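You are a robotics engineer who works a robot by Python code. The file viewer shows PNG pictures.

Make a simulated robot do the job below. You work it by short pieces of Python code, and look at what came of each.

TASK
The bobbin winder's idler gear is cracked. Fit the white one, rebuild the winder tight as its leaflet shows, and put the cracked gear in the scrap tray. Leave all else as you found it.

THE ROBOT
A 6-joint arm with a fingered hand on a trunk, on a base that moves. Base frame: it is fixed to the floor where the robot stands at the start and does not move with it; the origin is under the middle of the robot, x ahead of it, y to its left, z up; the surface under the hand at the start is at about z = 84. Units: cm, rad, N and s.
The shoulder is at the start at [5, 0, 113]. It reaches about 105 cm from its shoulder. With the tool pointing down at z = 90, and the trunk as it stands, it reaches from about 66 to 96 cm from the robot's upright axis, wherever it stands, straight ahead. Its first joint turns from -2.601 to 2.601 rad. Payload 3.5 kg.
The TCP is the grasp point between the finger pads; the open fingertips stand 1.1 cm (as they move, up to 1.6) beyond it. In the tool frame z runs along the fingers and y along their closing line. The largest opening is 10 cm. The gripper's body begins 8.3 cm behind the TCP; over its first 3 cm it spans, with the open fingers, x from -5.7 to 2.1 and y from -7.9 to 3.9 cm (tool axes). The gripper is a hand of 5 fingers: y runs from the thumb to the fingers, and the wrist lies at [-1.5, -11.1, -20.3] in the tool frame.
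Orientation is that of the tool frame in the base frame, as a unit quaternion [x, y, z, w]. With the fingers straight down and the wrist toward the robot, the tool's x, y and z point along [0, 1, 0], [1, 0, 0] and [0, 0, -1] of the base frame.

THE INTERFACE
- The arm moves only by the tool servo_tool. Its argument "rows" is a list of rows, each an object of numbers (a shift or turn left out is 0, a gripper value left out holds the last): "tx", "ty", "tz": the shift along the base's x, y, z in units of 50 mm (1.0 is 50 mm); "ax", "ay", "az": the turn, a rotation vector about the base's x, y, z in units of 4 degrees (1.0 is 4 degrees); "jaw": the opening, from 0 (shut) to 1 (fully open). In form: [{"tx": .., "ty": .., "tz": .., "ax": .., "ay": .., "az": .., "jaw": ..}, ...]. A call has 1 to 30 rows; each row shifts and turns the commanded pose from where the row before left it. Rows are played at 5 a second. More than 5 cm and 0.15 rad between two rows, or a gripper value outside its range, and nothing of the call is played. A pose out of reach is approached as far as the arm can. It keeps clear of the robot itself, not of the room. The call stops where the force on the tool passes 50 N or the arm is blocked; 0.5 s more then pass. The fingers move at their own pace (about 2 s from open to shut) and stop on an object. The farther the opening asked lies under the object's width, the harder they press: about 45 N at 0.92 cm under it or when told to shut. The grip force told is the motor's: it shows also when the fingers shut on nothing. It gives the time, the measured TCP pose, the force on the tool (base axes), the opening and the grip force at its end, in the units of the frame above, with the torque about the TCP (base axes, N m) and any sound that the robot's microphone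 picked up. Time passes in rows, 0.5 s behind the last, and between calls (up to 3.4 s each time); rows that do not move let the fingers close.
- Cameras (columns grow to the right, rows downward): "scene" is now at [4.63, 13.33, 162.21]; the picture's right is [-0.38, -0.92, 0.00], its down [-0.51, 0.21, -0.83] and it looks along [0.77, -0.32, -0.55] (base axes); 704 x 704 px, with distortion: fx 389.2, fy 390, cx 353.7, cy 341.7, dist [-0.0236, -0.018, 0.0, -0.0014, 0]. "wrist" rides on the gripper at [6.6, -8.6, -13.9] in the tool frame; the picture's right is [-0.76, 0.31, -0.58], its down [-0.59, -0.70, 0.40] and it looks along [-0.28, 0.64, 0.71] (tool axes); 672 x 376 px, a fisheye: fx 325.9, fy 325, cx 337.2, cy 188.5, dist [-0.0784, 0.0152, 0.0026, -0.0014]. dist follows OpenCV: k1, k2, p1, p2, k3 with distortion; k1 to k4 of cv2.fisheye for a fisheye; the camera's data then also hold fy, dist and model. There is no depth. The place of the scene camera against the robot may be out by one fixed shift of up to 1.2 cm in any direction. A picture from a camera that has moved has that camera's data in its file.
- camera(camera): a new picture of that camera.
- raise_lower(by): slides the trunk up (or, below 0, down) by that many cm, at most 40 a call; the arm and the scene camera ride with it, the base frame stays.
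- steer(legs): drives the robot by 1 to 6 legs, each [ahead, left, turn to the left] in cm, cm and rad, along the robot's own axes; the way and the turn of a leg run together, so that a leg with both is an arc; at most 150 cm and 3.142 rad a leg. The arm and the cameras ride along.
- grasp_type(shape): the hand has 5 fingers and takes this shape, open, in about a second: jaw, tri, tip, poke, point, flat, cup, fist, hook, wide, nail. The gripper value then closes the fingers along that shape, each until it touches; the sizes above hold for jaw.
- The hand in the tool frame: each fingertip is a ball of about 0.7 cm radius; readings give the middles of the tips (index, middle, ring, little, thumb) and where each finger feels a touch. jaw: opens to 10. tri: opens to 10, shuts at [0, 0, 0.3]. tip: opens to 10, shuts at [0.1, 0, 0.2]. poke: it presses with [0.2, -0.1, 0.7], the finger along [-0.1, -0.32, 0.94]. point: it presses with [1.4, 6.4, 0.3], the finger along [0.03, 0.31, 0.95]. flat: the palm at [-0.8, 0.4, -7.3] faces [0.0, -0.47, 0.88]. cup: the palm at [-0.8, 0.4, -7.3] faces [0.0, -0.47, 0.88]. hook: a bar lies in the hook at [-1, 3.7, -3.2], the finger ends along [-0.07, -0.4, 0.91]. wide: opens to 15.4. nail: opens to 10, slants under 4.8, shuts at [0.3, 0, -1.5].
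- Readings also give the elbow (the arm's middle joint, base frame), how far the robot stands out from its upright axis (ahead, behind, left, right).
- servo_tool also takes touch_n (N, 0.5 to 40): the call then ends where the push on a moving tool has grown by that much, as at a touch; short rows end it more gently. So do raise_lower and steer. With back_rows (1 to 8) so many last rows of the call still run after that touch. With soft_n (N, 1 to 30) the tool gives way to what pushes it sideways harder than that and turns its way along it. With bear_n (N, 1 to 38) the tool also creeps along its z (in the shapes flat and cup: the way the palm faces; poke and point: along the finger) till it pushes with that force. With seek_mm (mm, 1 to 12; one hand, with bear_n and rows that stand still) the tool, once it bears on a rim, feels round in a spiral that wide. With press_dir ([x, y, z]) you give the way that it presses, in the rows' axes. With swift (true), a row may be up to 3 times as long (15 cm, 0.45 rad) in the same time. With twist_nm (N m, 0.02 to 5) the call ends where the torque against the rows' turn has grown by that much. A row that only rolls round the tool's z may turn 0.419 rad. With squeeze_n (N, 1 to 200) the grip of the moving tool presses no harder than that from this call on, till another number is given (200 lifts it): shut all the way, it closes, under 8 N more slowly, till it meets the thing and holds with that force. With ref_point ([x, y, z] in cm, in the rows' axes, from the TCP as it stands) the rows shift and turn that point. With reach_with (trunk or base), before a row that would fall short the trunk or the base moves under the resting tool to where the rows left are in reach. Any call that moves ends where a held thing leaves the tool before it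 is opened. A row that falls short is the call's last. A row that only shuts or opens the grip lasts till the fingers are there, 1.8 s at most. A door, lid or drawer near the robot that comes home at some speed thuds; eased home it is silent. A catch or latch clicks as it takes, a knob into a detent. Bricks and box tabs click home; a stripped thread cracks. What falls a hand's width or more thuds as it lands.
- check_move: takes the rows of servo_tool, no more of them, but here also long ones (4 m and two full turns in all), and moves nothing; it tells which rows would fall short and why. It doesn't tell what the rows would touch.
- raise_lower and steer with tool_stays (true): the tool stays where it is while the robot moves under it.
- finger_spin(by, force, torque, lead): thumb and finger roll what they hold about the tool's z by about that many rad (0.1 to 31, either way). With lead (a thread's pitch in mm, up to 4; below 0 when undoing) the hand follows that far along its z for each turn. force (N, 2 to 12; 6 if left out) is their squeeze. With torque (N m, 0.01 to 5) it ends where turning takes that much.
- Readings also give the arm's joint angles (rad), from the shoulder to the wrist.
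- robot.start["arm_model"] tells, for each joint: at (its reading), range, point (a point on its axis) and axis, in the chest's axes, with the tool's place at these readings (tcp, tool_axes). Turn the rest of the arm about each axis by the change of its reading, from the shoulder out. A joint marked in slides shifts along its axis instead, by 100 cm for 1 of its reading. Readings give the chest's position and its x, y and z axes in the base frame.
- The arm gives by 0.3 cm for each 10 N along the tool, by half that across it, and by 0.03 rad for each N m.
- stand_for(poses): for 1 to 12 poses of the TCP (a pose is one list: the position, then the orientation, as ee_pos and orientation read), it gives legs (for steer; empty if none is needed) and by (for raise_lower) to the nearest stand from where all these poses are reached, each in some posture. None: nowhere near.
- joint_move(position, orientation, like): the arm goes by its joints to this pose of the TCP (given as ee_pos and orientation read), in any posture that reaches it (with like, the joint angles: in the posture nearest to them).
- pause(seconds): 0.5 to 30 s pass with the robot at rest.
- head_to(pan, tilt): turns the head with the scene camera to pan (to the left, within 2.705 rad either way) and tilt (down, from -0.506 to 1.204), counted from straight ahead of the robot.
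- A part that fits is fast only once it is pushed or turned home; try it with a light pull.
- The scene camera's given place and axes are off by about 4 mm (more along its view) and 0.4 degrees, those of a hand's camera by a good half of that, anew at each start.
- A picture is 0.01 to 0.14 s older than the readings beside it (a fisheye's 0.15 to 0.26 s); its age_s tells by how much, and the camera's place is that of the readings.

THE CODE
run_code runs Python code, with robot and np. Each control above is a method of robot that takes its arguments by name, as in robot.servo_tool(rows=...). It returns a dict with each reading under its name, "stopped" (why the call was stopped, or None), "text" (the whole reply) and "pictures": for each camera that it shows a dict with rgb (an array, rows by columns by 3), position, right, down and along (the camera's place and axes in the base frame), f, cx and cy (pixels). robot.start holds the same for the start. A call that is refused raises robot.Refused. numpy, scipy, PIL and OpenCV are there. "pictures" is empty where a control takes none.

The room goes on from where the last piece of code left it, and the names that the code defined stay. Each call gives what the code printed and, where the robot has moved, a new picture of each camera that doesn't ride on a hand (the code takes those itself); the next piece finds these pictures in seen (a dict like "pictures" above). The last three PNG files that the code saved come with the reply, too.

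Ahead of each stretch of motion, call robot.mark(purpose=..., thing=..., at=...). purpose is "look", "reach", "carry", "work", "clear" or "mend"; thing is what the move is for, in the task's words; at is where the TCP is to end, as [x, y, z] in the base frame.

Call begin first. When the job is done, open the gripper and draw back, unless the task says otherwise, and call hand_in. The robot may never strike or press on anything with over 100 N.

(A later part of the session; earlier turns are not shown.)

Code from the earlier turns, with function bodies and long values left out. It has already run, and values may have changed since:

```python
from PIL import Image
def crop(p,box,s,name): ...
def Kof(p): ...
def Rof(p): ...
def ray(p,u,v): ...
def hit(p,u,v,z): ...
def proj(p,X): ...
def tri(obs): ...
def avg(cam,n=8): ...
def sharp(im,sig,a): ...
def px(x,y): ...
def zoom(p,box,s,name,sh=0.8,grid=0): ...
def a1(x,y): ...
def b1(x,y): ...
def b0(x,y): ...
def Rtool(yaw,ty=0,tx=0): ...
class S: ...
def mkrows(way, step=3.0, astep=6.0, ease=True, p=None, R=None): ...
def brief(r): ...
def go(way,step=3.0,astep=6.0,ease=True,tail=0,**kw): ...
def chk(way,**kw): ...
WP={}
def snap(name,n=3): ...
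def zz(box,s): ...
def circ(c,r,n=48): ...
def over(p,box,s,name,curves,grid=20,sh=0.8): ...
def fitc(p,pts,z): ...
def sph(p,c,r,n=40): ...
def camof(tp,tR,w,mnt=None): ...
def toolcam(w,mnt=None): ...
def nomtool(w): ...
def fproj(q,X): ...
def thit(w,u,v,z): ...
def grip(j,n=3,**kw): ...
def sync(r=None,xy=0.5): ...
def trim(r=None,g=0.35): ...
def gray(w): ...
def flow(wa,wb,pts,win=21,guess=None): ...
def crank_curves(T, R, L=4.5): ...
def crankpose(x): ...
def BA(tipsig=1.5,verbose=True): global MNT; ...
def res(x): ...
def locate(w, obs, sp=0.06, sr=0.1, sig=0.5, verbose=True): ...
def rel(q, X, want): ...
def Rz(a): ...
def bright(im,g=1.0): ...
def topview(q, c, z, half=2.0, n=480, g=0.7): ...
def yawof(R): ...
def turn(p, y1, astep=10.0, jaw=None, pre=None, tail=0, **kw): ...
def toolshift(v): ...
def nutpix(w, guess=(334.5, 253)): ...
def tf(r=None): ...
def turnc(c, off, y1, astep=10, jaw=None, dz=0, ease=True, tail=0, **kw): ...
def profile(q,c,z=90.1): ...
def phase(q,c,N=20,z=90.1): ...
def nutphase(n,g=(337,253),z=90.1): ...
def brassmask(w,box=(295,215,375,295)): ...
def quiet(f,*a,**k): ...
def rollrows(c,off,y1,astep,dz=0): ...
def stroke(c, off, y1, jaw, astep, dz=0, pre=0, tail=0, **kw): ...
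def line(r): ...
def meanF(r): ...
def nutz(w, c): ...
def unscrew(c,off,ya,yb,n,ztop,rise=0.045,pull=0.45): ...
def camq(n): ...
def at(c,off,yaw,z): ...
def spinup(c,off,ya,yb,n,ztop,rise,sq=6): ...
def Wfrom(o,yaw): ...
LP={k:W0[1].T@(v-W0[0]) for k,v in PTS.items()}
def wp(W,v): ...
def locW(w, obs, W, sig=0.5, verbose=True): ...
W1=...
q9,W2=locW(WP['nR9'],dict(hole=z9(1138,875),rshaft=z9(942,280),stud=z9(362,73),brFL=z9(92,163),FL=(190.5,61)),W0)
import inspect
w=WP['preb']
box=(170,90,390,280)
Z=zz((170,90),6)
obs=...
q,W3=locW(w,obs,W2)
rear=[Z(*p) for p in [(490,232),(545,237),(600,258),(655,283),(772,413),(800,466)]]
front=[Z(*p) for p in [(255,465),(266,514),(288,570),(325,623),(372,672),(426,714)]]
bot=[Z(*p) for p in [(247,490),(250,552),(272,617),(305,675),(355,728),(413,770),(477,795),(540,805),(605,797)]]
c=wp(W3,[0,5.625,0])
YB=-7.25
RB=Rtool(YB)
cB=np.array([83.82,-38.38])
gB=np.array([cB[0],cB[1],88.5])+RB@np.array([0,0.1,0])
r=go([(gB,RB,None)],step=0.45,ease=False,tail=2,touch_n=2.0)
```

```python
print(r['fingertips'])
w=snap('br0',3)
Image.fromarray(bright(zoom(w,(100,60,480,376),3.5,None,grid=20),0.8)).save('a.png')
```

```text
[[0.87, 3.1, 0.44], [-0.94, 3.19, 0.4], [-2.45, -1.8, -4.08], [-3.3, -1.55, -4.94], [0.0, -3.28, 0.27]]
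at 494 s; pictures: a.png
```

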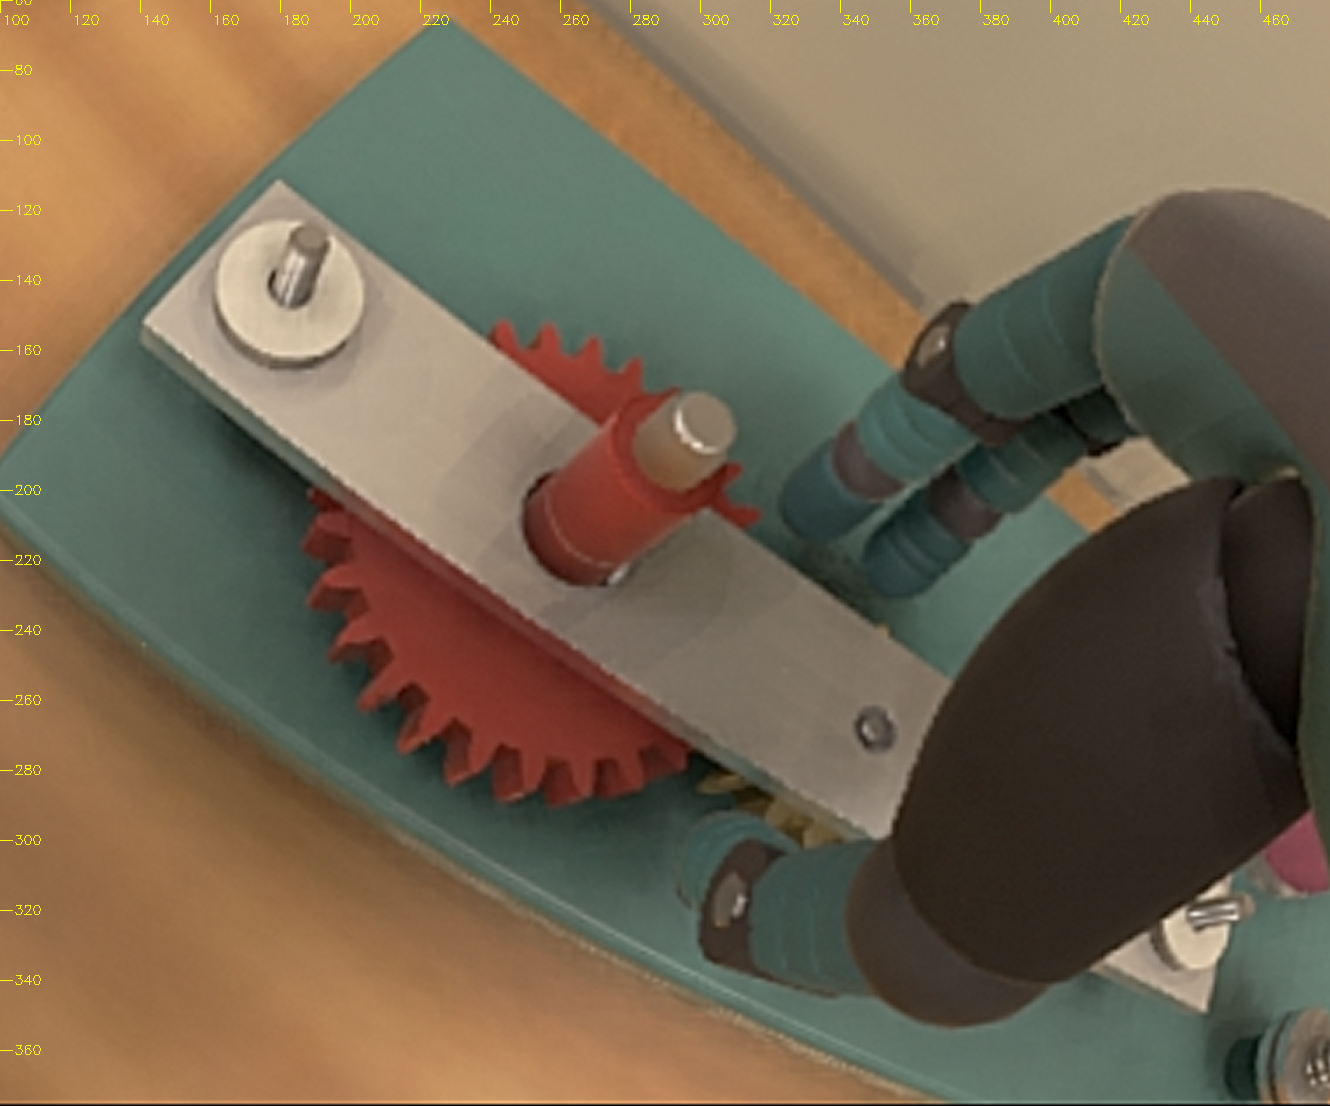

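```python
Z=zz((100,60),3.5)
obs={'stud':Z(311,238),'brFL':Z(143,320),'brBL':Z(278,180),'rshaft':Z(704,422),'hole':Z(875,729),'studR':Z(1243,908),'brFR':Z(1207,1012),'BL':Z(455,17)}
q,W4=locW(w,obs,W3)
tp,tR=q['tp'],q['tR']
print('bridge ctr in tool',tR.T@(wp(W4,[0,1.4,88.05])-tp),'yaw tool',yawof(tR))
rear=[Z(*p) for p in [(505,322),(548,325),(593,339),(637,358),(737,467),(757,515)]]
front=[Z(*p) for p in [(312,540),(322,580),(344,625),(377,668),(420,708),(468,741),(520,765),(572,773),(620,772)]]
c=wp(W4,[0,5.625,0])
for z in (87.0,87.2,87.4,87.6):
    f=lambda L:[np.linalg.norm((hit(q,u,v,z)-c)[:2]) for u,v in L]
    print(z,'rear',np.array(f(rear)),'front',np.array(f(front)), (W4[1].T@(hit(q,*Z(885,630),z)-W4[0]))[:2])
robot.mark(purpose="reach",thing="bridge",at=gB.tolist())
r=grip(0.0,n=3,squeeze_n=10)
print([l for l in r['text'].split('\n') if l.startswith('touch')])
w=snap('br1',3);w['free']=False
Image.fromarray(bright(zoom(w,(100,60,480,376),3.5,None,grid=20),0.8)).save('a.png')
```

```text
winder [ 83.64 -39.8 ] yaw -6.96 dz -0.06 [-0.1   0.08] res [ 0.19 -0.14  0.42 -0.15  1.24 -0.01 -0.93  0.03 -0.2   0.73  1.62 -0.57 -0.29  0.27 -3.61  0.15]
bridge ctr in tool [-0.03 -0.18  0.4 ] yaw tool -7.016232301271999
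87.0 rear [4.03 4.1  4.13 4.23 4.21 4.17] front [3.63 3.54 3.41 3.27 3.18 3.18 3.26 3.32 3.44] [ 2.68 -0.3 ]
87.2 rear [3.91 3.96 3.98 4.07 4.05 4.01] front [3.67 3.59 3.47 3.34 3.25 3.24 3.3  3.35 3.44] [ 2.53 -0.19]
87.4 rear [3.8  3.83 3.83 3.91 3.88 3.85] front [3.71 3.64 3.53 3.41 3.32 3.31 3.35 3.37 3.45] [ 2.39 -0.08]
87.6 rear [3.69 3.7  3.68 3.75 3.71 3.7 ] front [3.75 3.69 3.6  3.48 3.39 3.37 3.4  3.41 3.46] [2.24 0.03]
t 496.5 pos [84.07, -38.24, 88.5] d [0.15 0.15 0.  ] drot [-0.25 -0.07  0.36] F [3.0, 0.1, 1.6] T [-0.03, -0.09, 0.01] gap 2.47 gf 10.0 stop None
   > mean force: [1.39, -0.24, 0.69]
   > touch: [[0.9, 1.47, 0.42], [-1.19, 1.78, 0.87], -, -, [-0.02, -1.68, 0.2]]
   > joints allow a turn about the tool's z of: [1.92, -1.396]
[[0.91, 1.84, 0.45], [-0.87, 1.92, 0.43], [-2.29, -1.9, -4.94], [-3.14, -1.81, -5.95], [0.0, -1.96, 0.16]]
['touch: [[0.9, 1.47, 0.42], [-1.19, 1.78, 0.87], -, -, [-0.02, -1.68, 0.2]]']
at 497 s; pictures: scene, a.png
```

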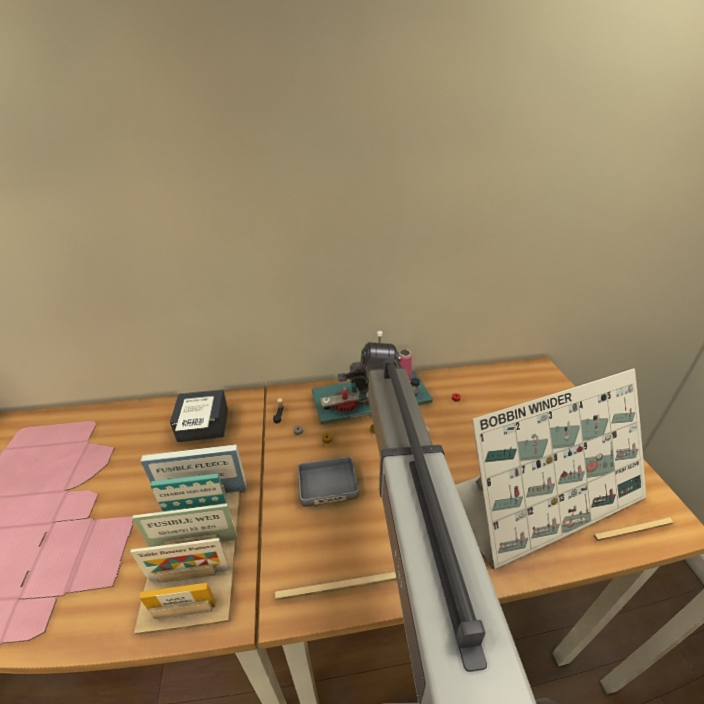

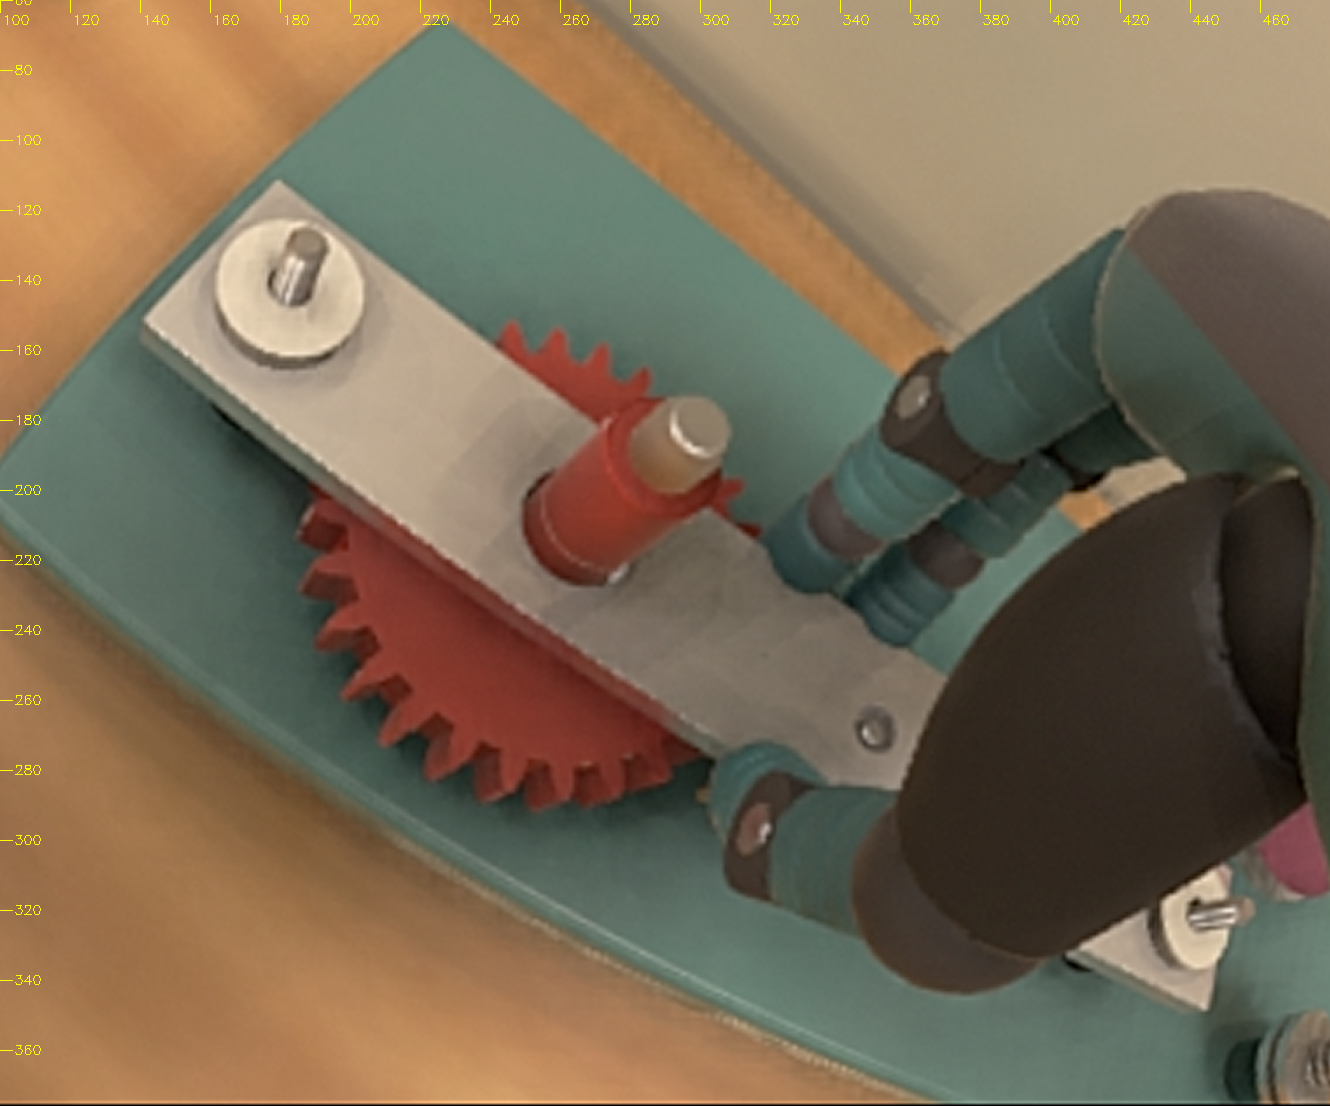

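```python
def touch(r=None):
    r=r or S.last
    return [l for l in r['text'].split('\n') if l.startswith('touch')]
robot.mark(purpose="carry",thing="bridge",at=(gB+[0,0,0.6]).tolist())
S.p=S.p+toolshift([0,-0.06])
r=go([(S.p+[0,0,0.6],None,None)],step=0.3,ease=False,tail=3,touch_n=6)
print(r['fingertips'])
w=snap('br2',3);w['free']=False
a=bright(zoom(WP['br1'],(120,90,480,370),2,None,grid=20),0.8);b=bright(zoom(w,(120,90,480,370),2,None,grid=20),0.8)
Image.fromarray(np.hstack([a,b])).save('a.png')
a=bright(zoom(WP['br1'],(270,200,380,320),6,None,grid=20),0.8);b=bright(zoom(w,(270,200,380,320),6,None,grid=20),0.8)
Image.fromarray(np.hstack([a,b])).save('b.png')
```

```text
t 497.7 pos [83.99, -38.44, 88.95] d [ 0.13 -0.05 -0.15] drot [-0.25 -0.07  0.28] F [0.8, -0.3, -0.8] T [0.0, -0.02, -0.05] gap 2.44 gf 9.8 stop None
   > mean force: [1.34, -0.17, -0.94]
   > touch: [[0.89, 1.37, 0.41], [-0.92, 1.37, 0.38], -, -, [0.03, -1.76, 0.31]]
   > joints allow a turn about the tool's z of: [1.92, -1.396]
[[0.91, 1.84, 0.45], [-0.84, 1.86, 0.45], [-2.33, -2.05, -5.51], [-3.22, -1.68, -6.2], [0.0, -2.14, 0.17]]
at 498 s; pictures: scene, a.png, b.png
```

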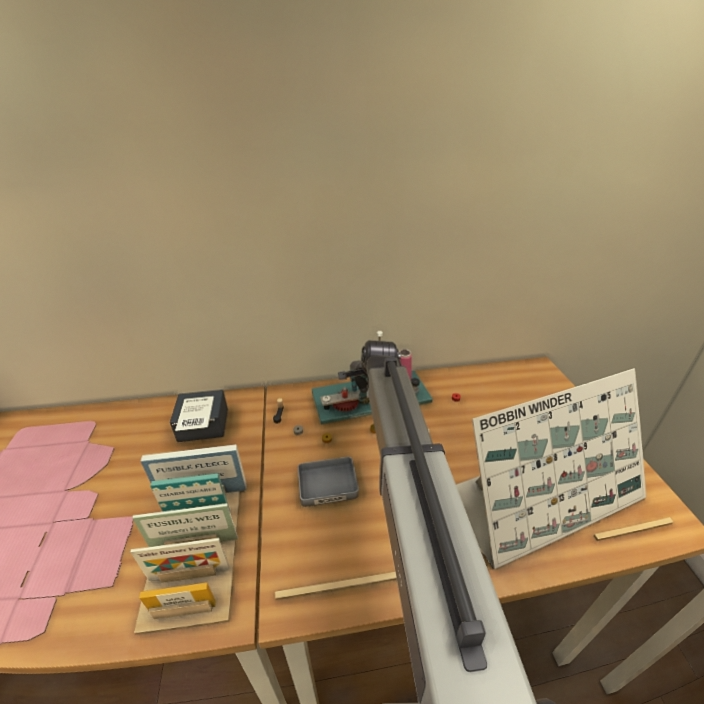

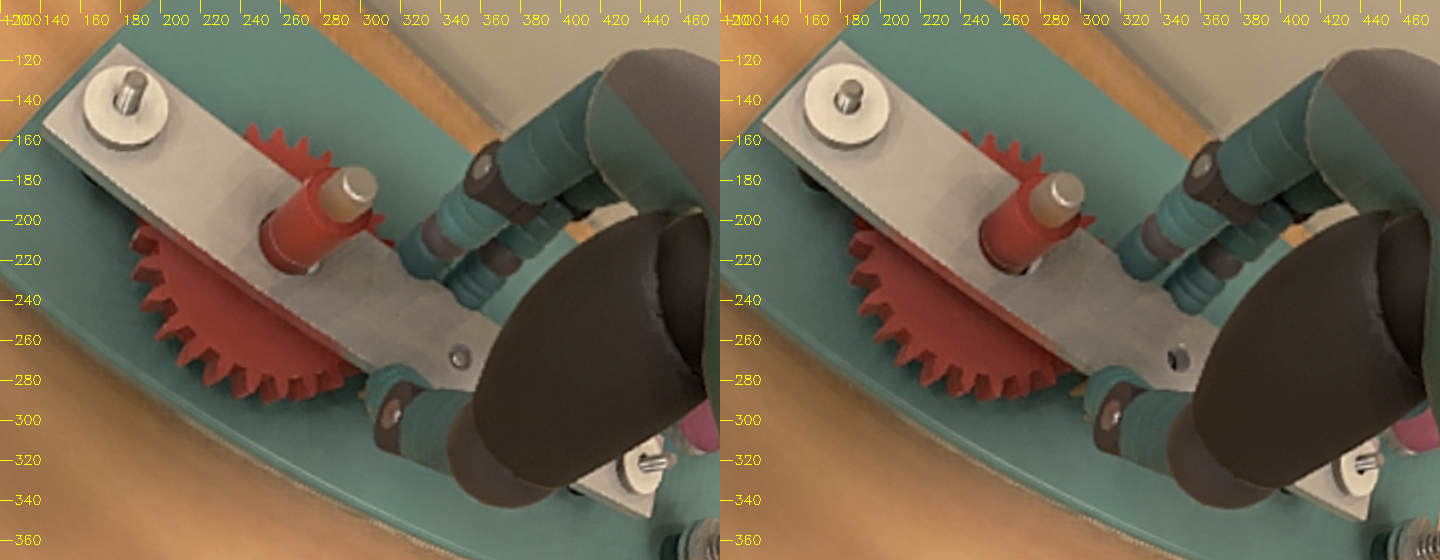

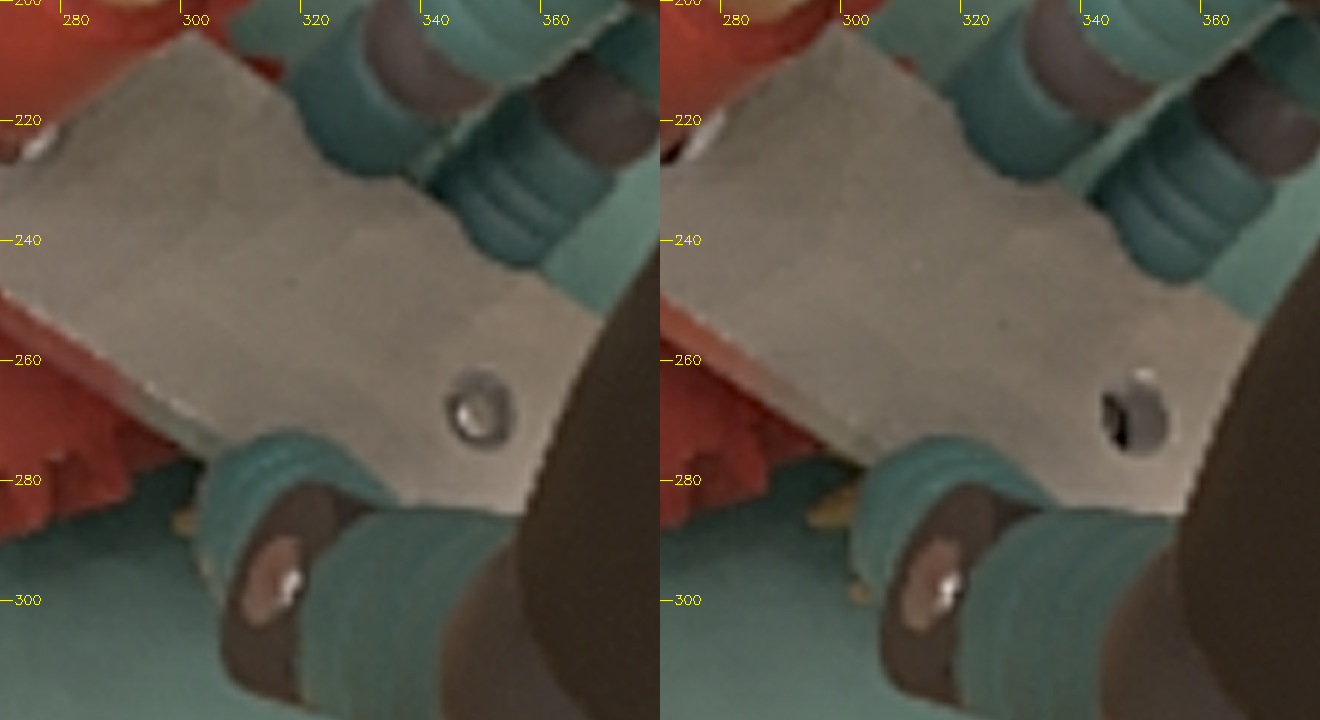

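```python
robot.mark(purpose="carry",thing="bridge",at=(gB+[0,0,4.9]).tolist())
p1=S.p+toolshift([0,0.09])
r=go([(p1+[0,0,0.6],None,None),(np.array([p1[0],p1[1],93.4]),None,None)],step=0.5,tail=2,touch_n=4)
print(r['fingertips'])
w=snap('br3',3)
Image.fromarray(bright(zoom(w,(100,60,480,376),3.5,None,grid=20),0.8)).save('a.png')
```

```text
t 500.5 pos [84.03, -38.33, 93.4] d [0.08 0.07 0.  ] drot [-0.25 -0.07  0.36] F [-0.3, 0.6, -1.2] T [0.03, 0.01, -0.01] gap 2.43 gf 9.6 stop None
   > mean force: [0.46, 0.15, -0.67]
   > touch: [[0.87, 1.44, 0.43], [-0.88, 1.43, 0.4], -, -, [0.04, -1.85, 0.23]]
   > joints allow a turn about the tool's z of: [1.92, -1.396]
[[0.87, 1.71, 0.35], [-0.84, 1.86, 0.45], [-2.33, -2.05, -5.51], [-3.22, -1.68, -6.2], [0.0, -2.14, 0.17]]
at 501 s; pictures: scene, a.png
```

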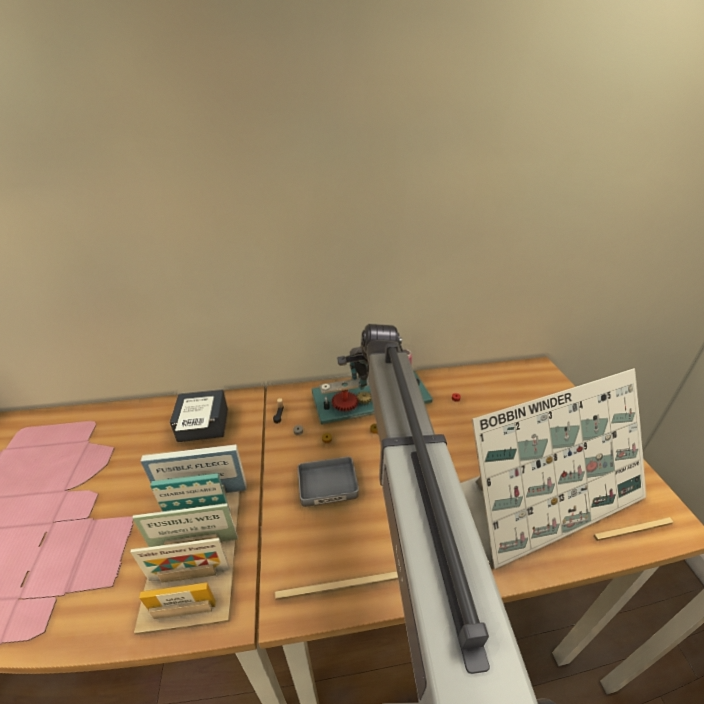

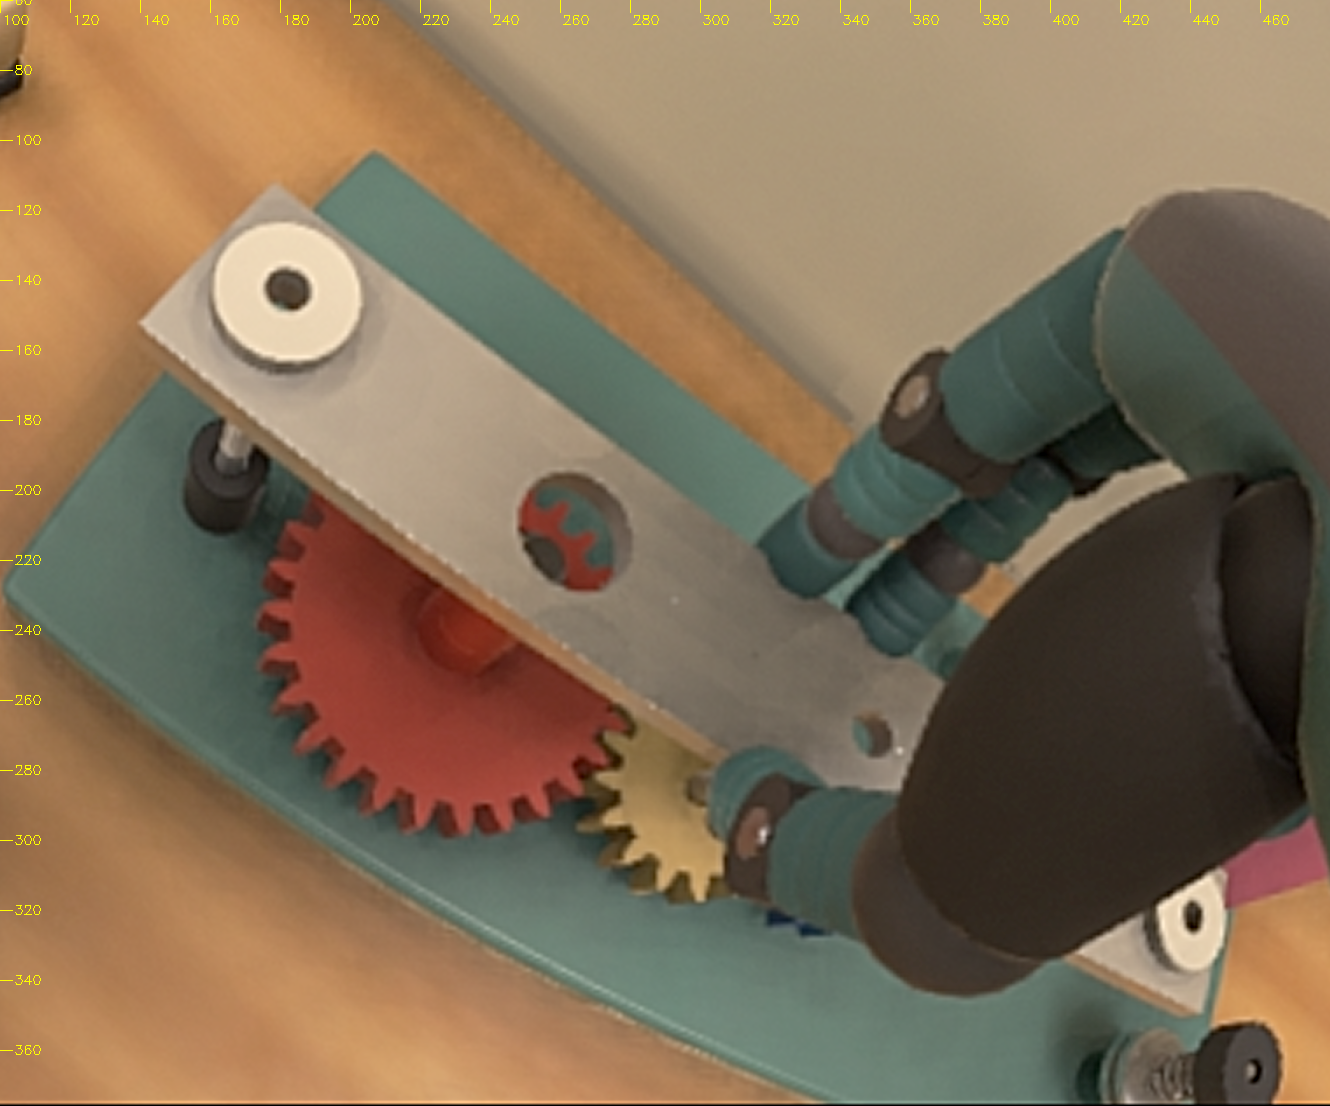

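```python
BR_OFF=(S.p.copy(),S.R.copy())
Rp=Rtool(-7.6)
pk=np.array([74.37,-32.07,86.2])+Rp@np.array([0,0.2,0])
robot.mark(purpose="carry",thing="bridge",at=pk.tolist())
r=go([(S.p+toolshift([0.3,-3.5]),None,None),(np.array([pk[0]+1.0,pk[1]-1.5,92.0]),Rp,None),(pk+[0,0,3.0],Rp,None),(pk+[0,0,1.0],Rp,None)],step=1.5,tail=2)
w=snap('br4',3)
Image.fromarray(bright(zoom(w,(0,0,672,376),2,None,grid=50),0.8)).save('a.png')
print(r['fingertips'])
```

```text
t 503.4 pos [74.65, -31.99, 87.1] d [ 0.08  0.11 -0.1 ] drot [-0.05  0.41  0.06] F [0.4, 0.4, -0.8] T [0.04, -0.04, -0.02] gap 2.35 gf 9.7 stop None
   > mean force: [0.0, -0.31, -1.69]
   > touch: [[0.78, 1.47, 0.37], [-0.85, 1.38, 0.41], -, -, [0.0, -1.75, 0.15]]
   > joints allow a turn about the tool's z of: [2.443, -2.269]
[[0.88, 1.67, 0.44], [-0.84, 1.86, 0.45], [-2.33, -2.05, -5.51], [-3.1, -1.74, -6.2], [0.0, -2.14, 0.17]]
at 503 s; pictures: scene, a.png
```

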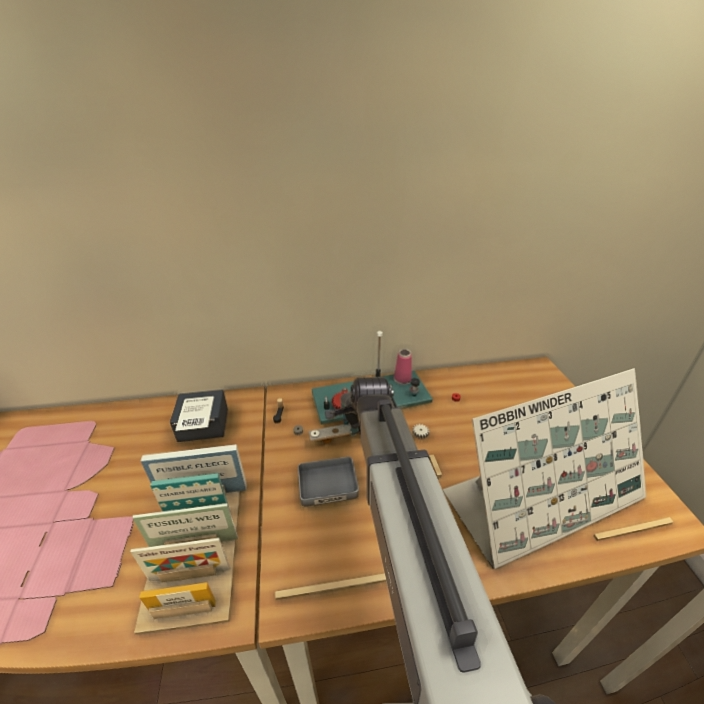

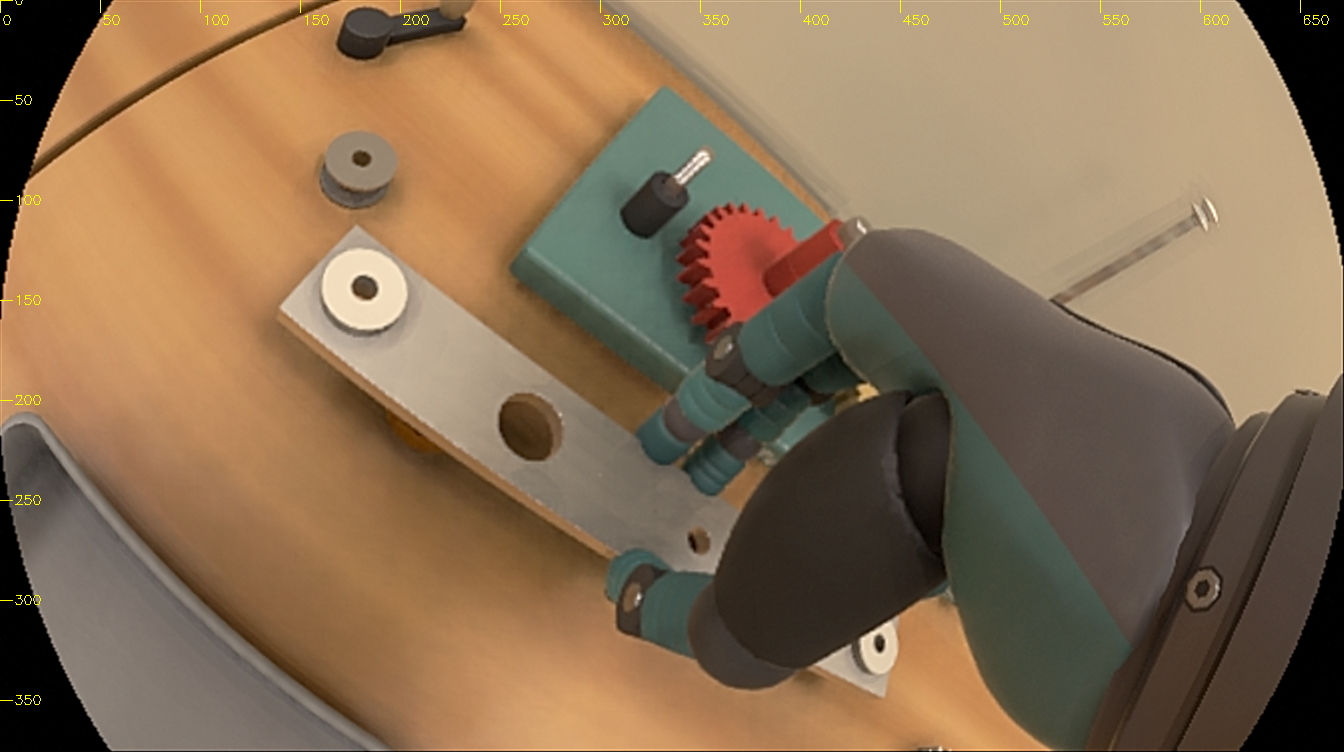

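```python
s2=avg('scene',8)
zoom(s2,(380,390,480,480),10,'b.png',grid=10)
r=go([(pk+[-0.05,-0.05,-0.35],None,None)],step=0.17,ease=False,tail=1,touch_n=1.8)
w=snap('br5',3);w['free']=False
a=bright(zoom(WP['br3'],(120,90,480,370),2,None,grid=20),0.8);b=bright(zoom(w,(120,90,480,370),2,None,grid=20),0.8)
Image.fromarray(np.hstack([a,b])).save('a.png')
print(r['fingertips'])
```

```text
t 505.5 pos [74.66, -32.15, 86.1] d [ 0.14 -0.    0.25] drot [-0.05  0.41  0.06] F [-0.4, -1.2, 0.2] T [-0.03, -0.03, -0.03] gap 2.36 gf 9.8 stop stopped in row 8: the force on the tool changed by as much as was asked; the commanded pose now lies on the row's line, as far along as the tool got
   > touch: [[0.75, 1.4, 0.4], [-0.92, 1.39, 0.4], -, -, [0.04, -1.84, 0.21]]
   > joints allow a turn about the tool's z of: [2.443, -2.269]
   > stopped in row 8: the force on the tool changed by as much as was asked; the commanded pose now lies on the row's line, as far along as the tool got
[[0.88, 1.67, 0.44], [-0.84, 1.86, 0.45], [-2.33, -2.05, -5.51], [-3.1, -1.74, -6.2], [0.0, -2.14, 0.17]]
at 506 s; pictures: scene, b.png, a.png
```

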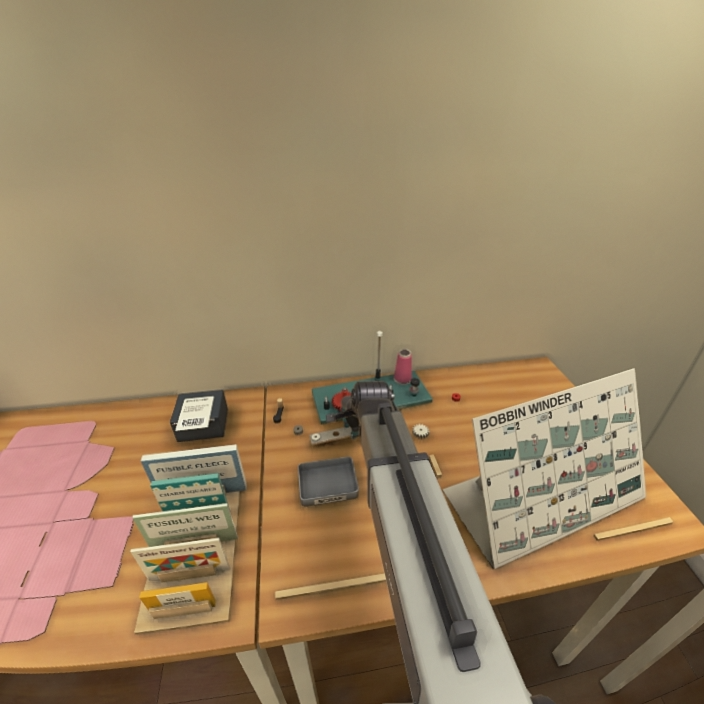

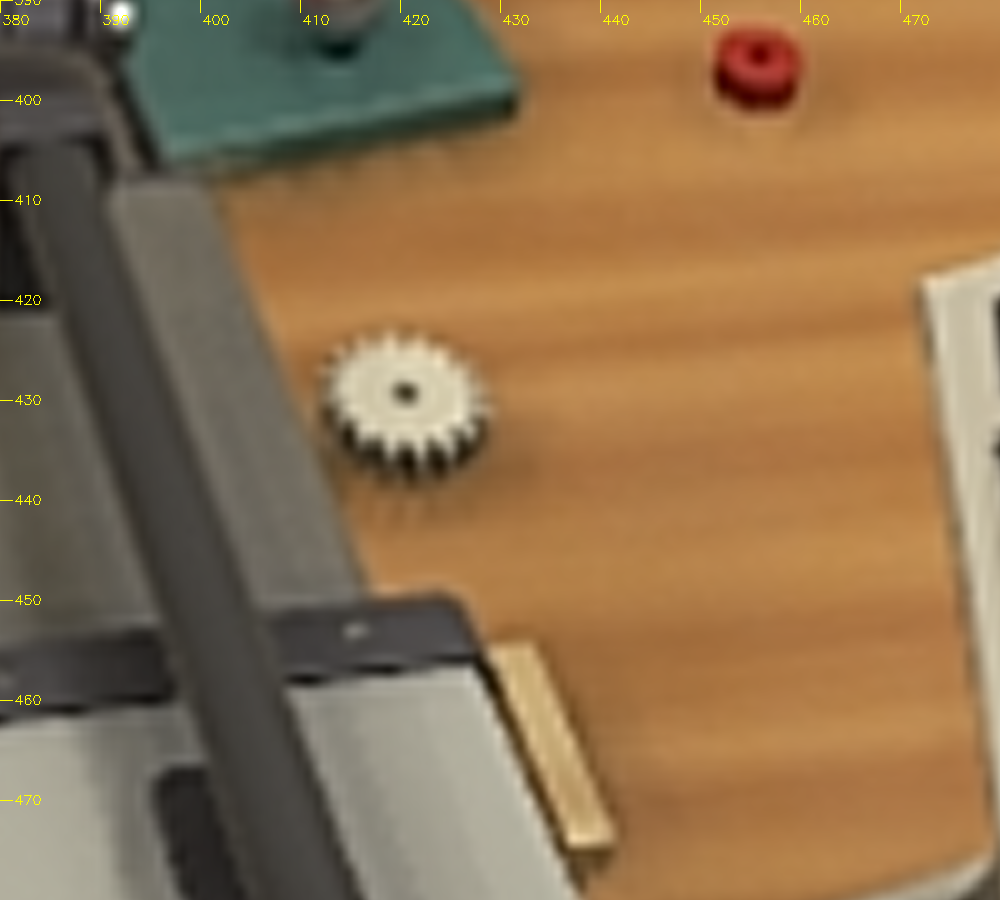

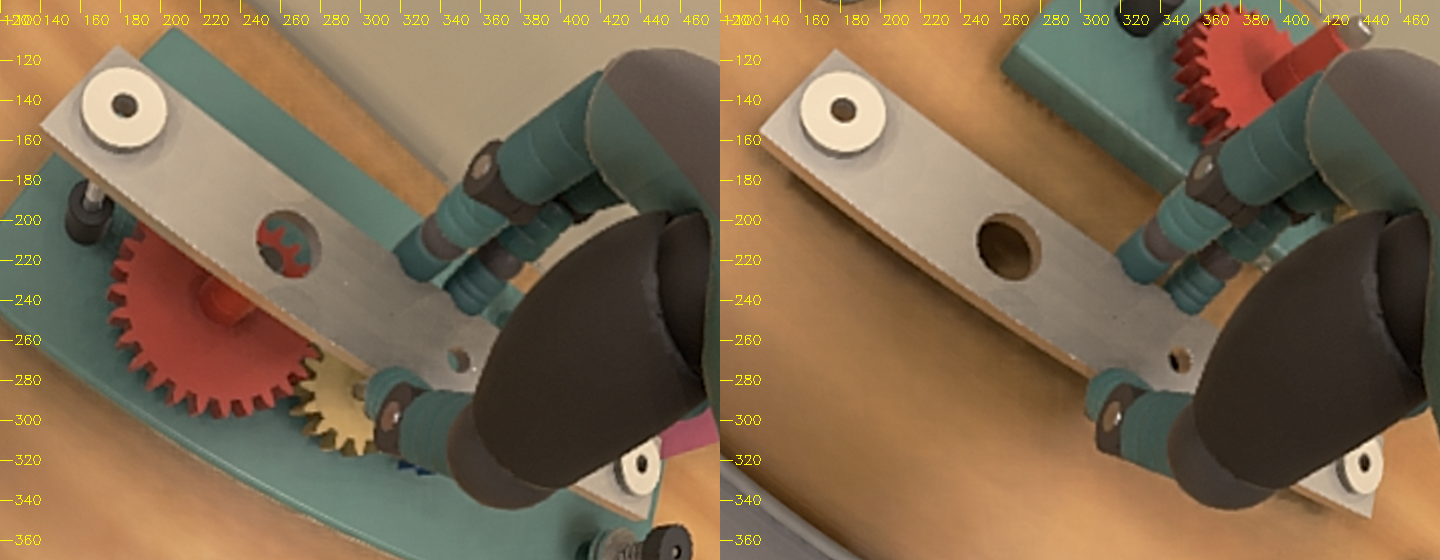

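```python
S.p=np.array([pk[0]-0.04,pk[1]-0.04,86.1])
BR_PK=(S.p.copy(),S.R.copy())
robot.mark(purpose="clear",thing="bridge",at=[80.5,-38.0,94.0])
grip(0.50,n=0)
w=snap('br6',3)
r=go([(S.p+[0,0,2.5],None,None),(np.array([76.0,-33.5,92.0]),None,None),(np.array([81.0,-39.2,94.0]),Rtool(-7.1),0.58)],step=2.5,tail=2)
print(r['fingertips'])
w=snap('g0',4)
Image.fromarray(bright(zoom(w,(0,0,672,376),2,None,grid=50),0.8)).save('a.png')
Image.fromarray(bright(zoom(w,(240,160,440,330),6,None,grid=10),0.7)).save('b.png')
```

```text
t 507.1 pos [74.67, -32.15, 86.12] d [ 0.14 -0.01  0.02] drot [-0.05  0.41  0.06] F [0.5, -0.5, -0.5] T [-0.01, -0.01, 0.03] gap 5.01 gf 0.0 stop None
   > mean force: [-0.17, -0.15, -0.02]
   > joints allow a turn about the tool's z of: [2.443, -2.269]
[[0.85, 3.24, 0.43], [-0.88, 3.13, 0.4], [-2.33, -1.68, -4.22], [-3.26, -1.62, -5.06], [-0.07, -3.27, 0.25]]
t 509.5 pos [81.12, -39.12, 94.02] d [0.12 0.08 0.02] drot [ 0.09  0.08 -0.12] F [-0.3, 0.4, -0.5] T [-0.01, 0.02, 0.01] gap 5.68 gf 0.0 stop None
   > mean force: [-0.05, 0.07, 0.26]
   > joints allow a turn about the tool's z of: [2.269, -1.571]
[[0.91, 3.64, 0.4], [-0.95, 3.55, 0.43], [-2.34, -1.59, -4.02], [-3.31, -1.66, -4.91], [0.03, -3.7, 0.3]]
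at 510 s; pictures: scene, a.png, b.png
```

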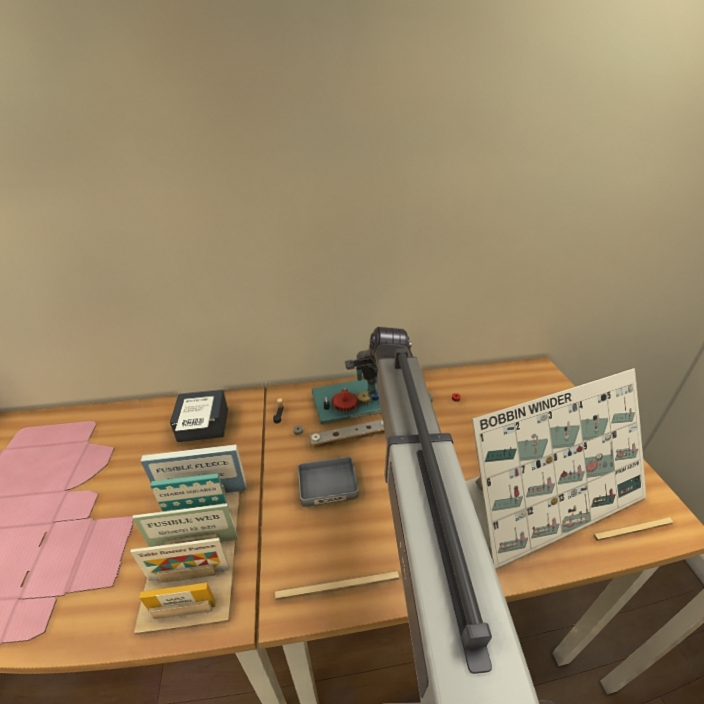

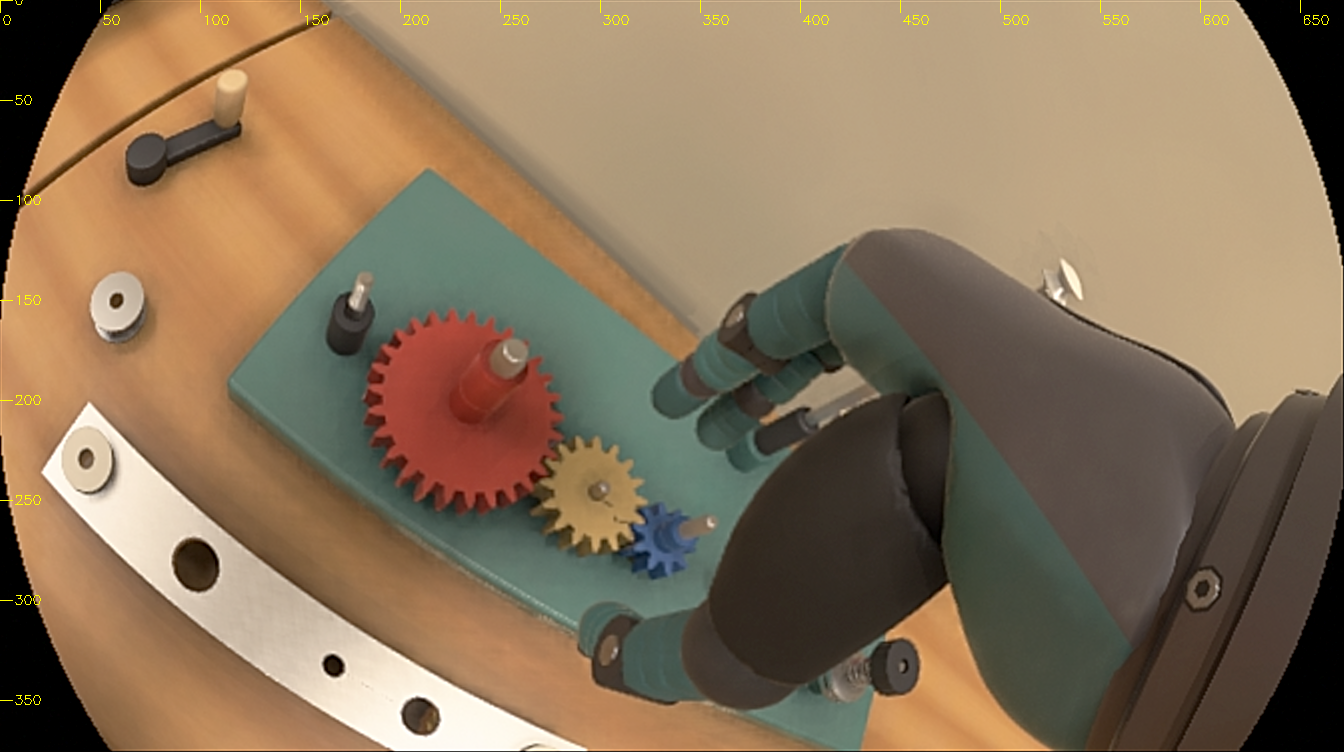

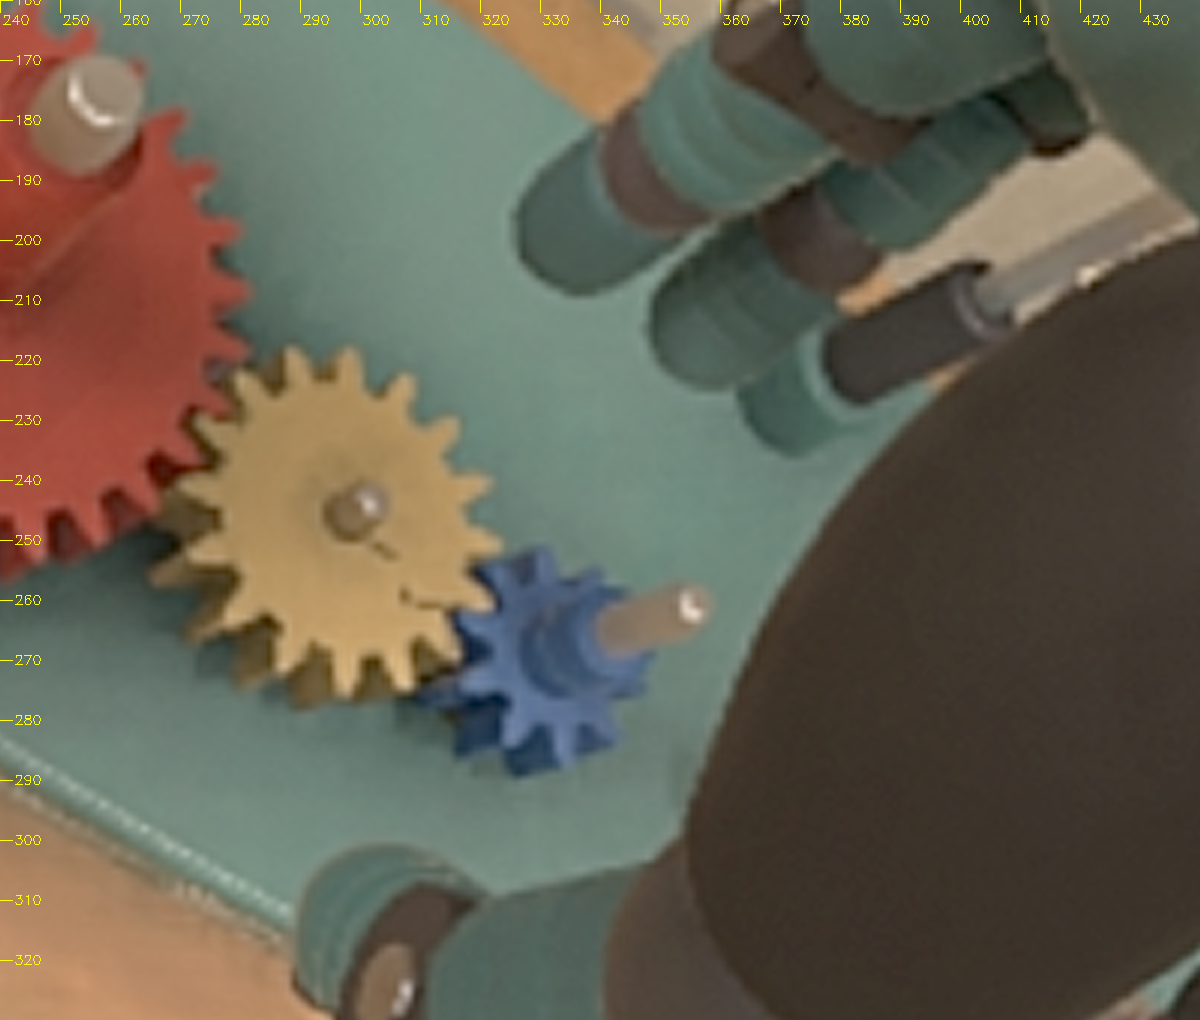

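```python
w=WP['g0']
Z=zz((240,160),6)
obs={'stud':(183.0,139.0),'rshaft':Z(106,90),'spin':Z(692,605),'hole':Z(368,500),'BL':(214.3,84.2),'FL':(114.2,191.5),'ten':(451.5,333)}
q,W5=locW(w,obs,W4)
tips=[Z(*p) for p in [(292,347),(352,347),(412,375),(455,420),(492,483),(503,545),(492,605),(455,665),(405,690),(343,697),(280,675),(225,625),(190,555),(178,485),(192,415),(238,370)]]
def fitc(P):
    A=np.c_[2*P[:,:2],np.ones(len(P))];s=np.linalg.lstsq(A,(P[:,:2]**2).sum(1),rcond=None)[0];return s[:2],np.sqrt(s[2]+s[0]**2+s[1]**2)
for z in (87.4,87.6,87.8):
    P=np.array([hit(q,u,v,z) for u,v in tips]);c,R_=fitc(P);an=np.arctan2(P[:,1]-c[1],P[:,0]-c[0])
    print(z,c,R_,'phase',np.degrees(np.angle(np.exp(16j*an).mean()))/16,abs(np.exp(16j*an).mean()))
tc=toolcam(w)
for (u,v) in [(355,295),(357,280),(362,260),(370,245),(380,232),(395,220),(410,210),(430,200)]:
    d=ray(tc,u,v);o=np.array(tc['position'])
    print((u,v),[ (o+d*(x-o[0])/d[0])[1:] for x in (-1.9,-2.6,-3.3)])
im=topview(q,wp(W5,[0,2.0,0]),87.6,half=8.5,n=1100,g=0.7);Image.fromarray(im).save('a.png')
```

```text
winder [ 83.7  -39.82] yaw -7.12 dz 0.03 [-0.02  0.06] res [ 0.28 -0.17 -0.11  0.14 -0.7  -0.49  1.22  0.41 -0.08  0.51 -0.68 -0.27  0.28 -0.  ]
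87.4 [ 83.8  -39.91] 2.2803205219573948 phase -5.976359988118441 0.9689455763323489
87.6 [ 83.7  -39.83] 2.2577453637339433 phase -5.976359988118322 0.9689455763323477
87.8 [ 83.6  -39.74] 2.2351702055084 phase -5.9763599881182605 0.9689455763324117
(355, 295) [array([-1.7 , -0.47]), array([-1.15,  0.62]), array([-0.59,  1.7 ])]
(357, 280) [array([-0.7 , -0.18]), array([-0.07,  0.92]), array([0.56, 2.03])]
(362, 260) [array([ 0.66, -0.02]), array([1.41, 1.1 ]), array([2.16, 2.22])]
(370, 245) [array([ 1.61, -0.35]), array([2.44, 0.75]), array([3.26, 1.84])]
(380, 232) [array([ 2.33, -0.95]), array([3.21, 0.09]), array([4.1 , 1.14])]
(395, 220) [array([ 2.74, -2.06]), array([ 3.66, -1.11]), array([ 4.58, -0.16])]
(410, 210) [array([ 2.95, -3.17]), array([ 3.89, -2.31]), array([ 4.82, -1.45])]
(430, 200) [array([ 2.94, -4.61]), array([ 3.88, -3.87]), array([ 4.81, -3.13])]
at 510 s; pictures: a.png
```

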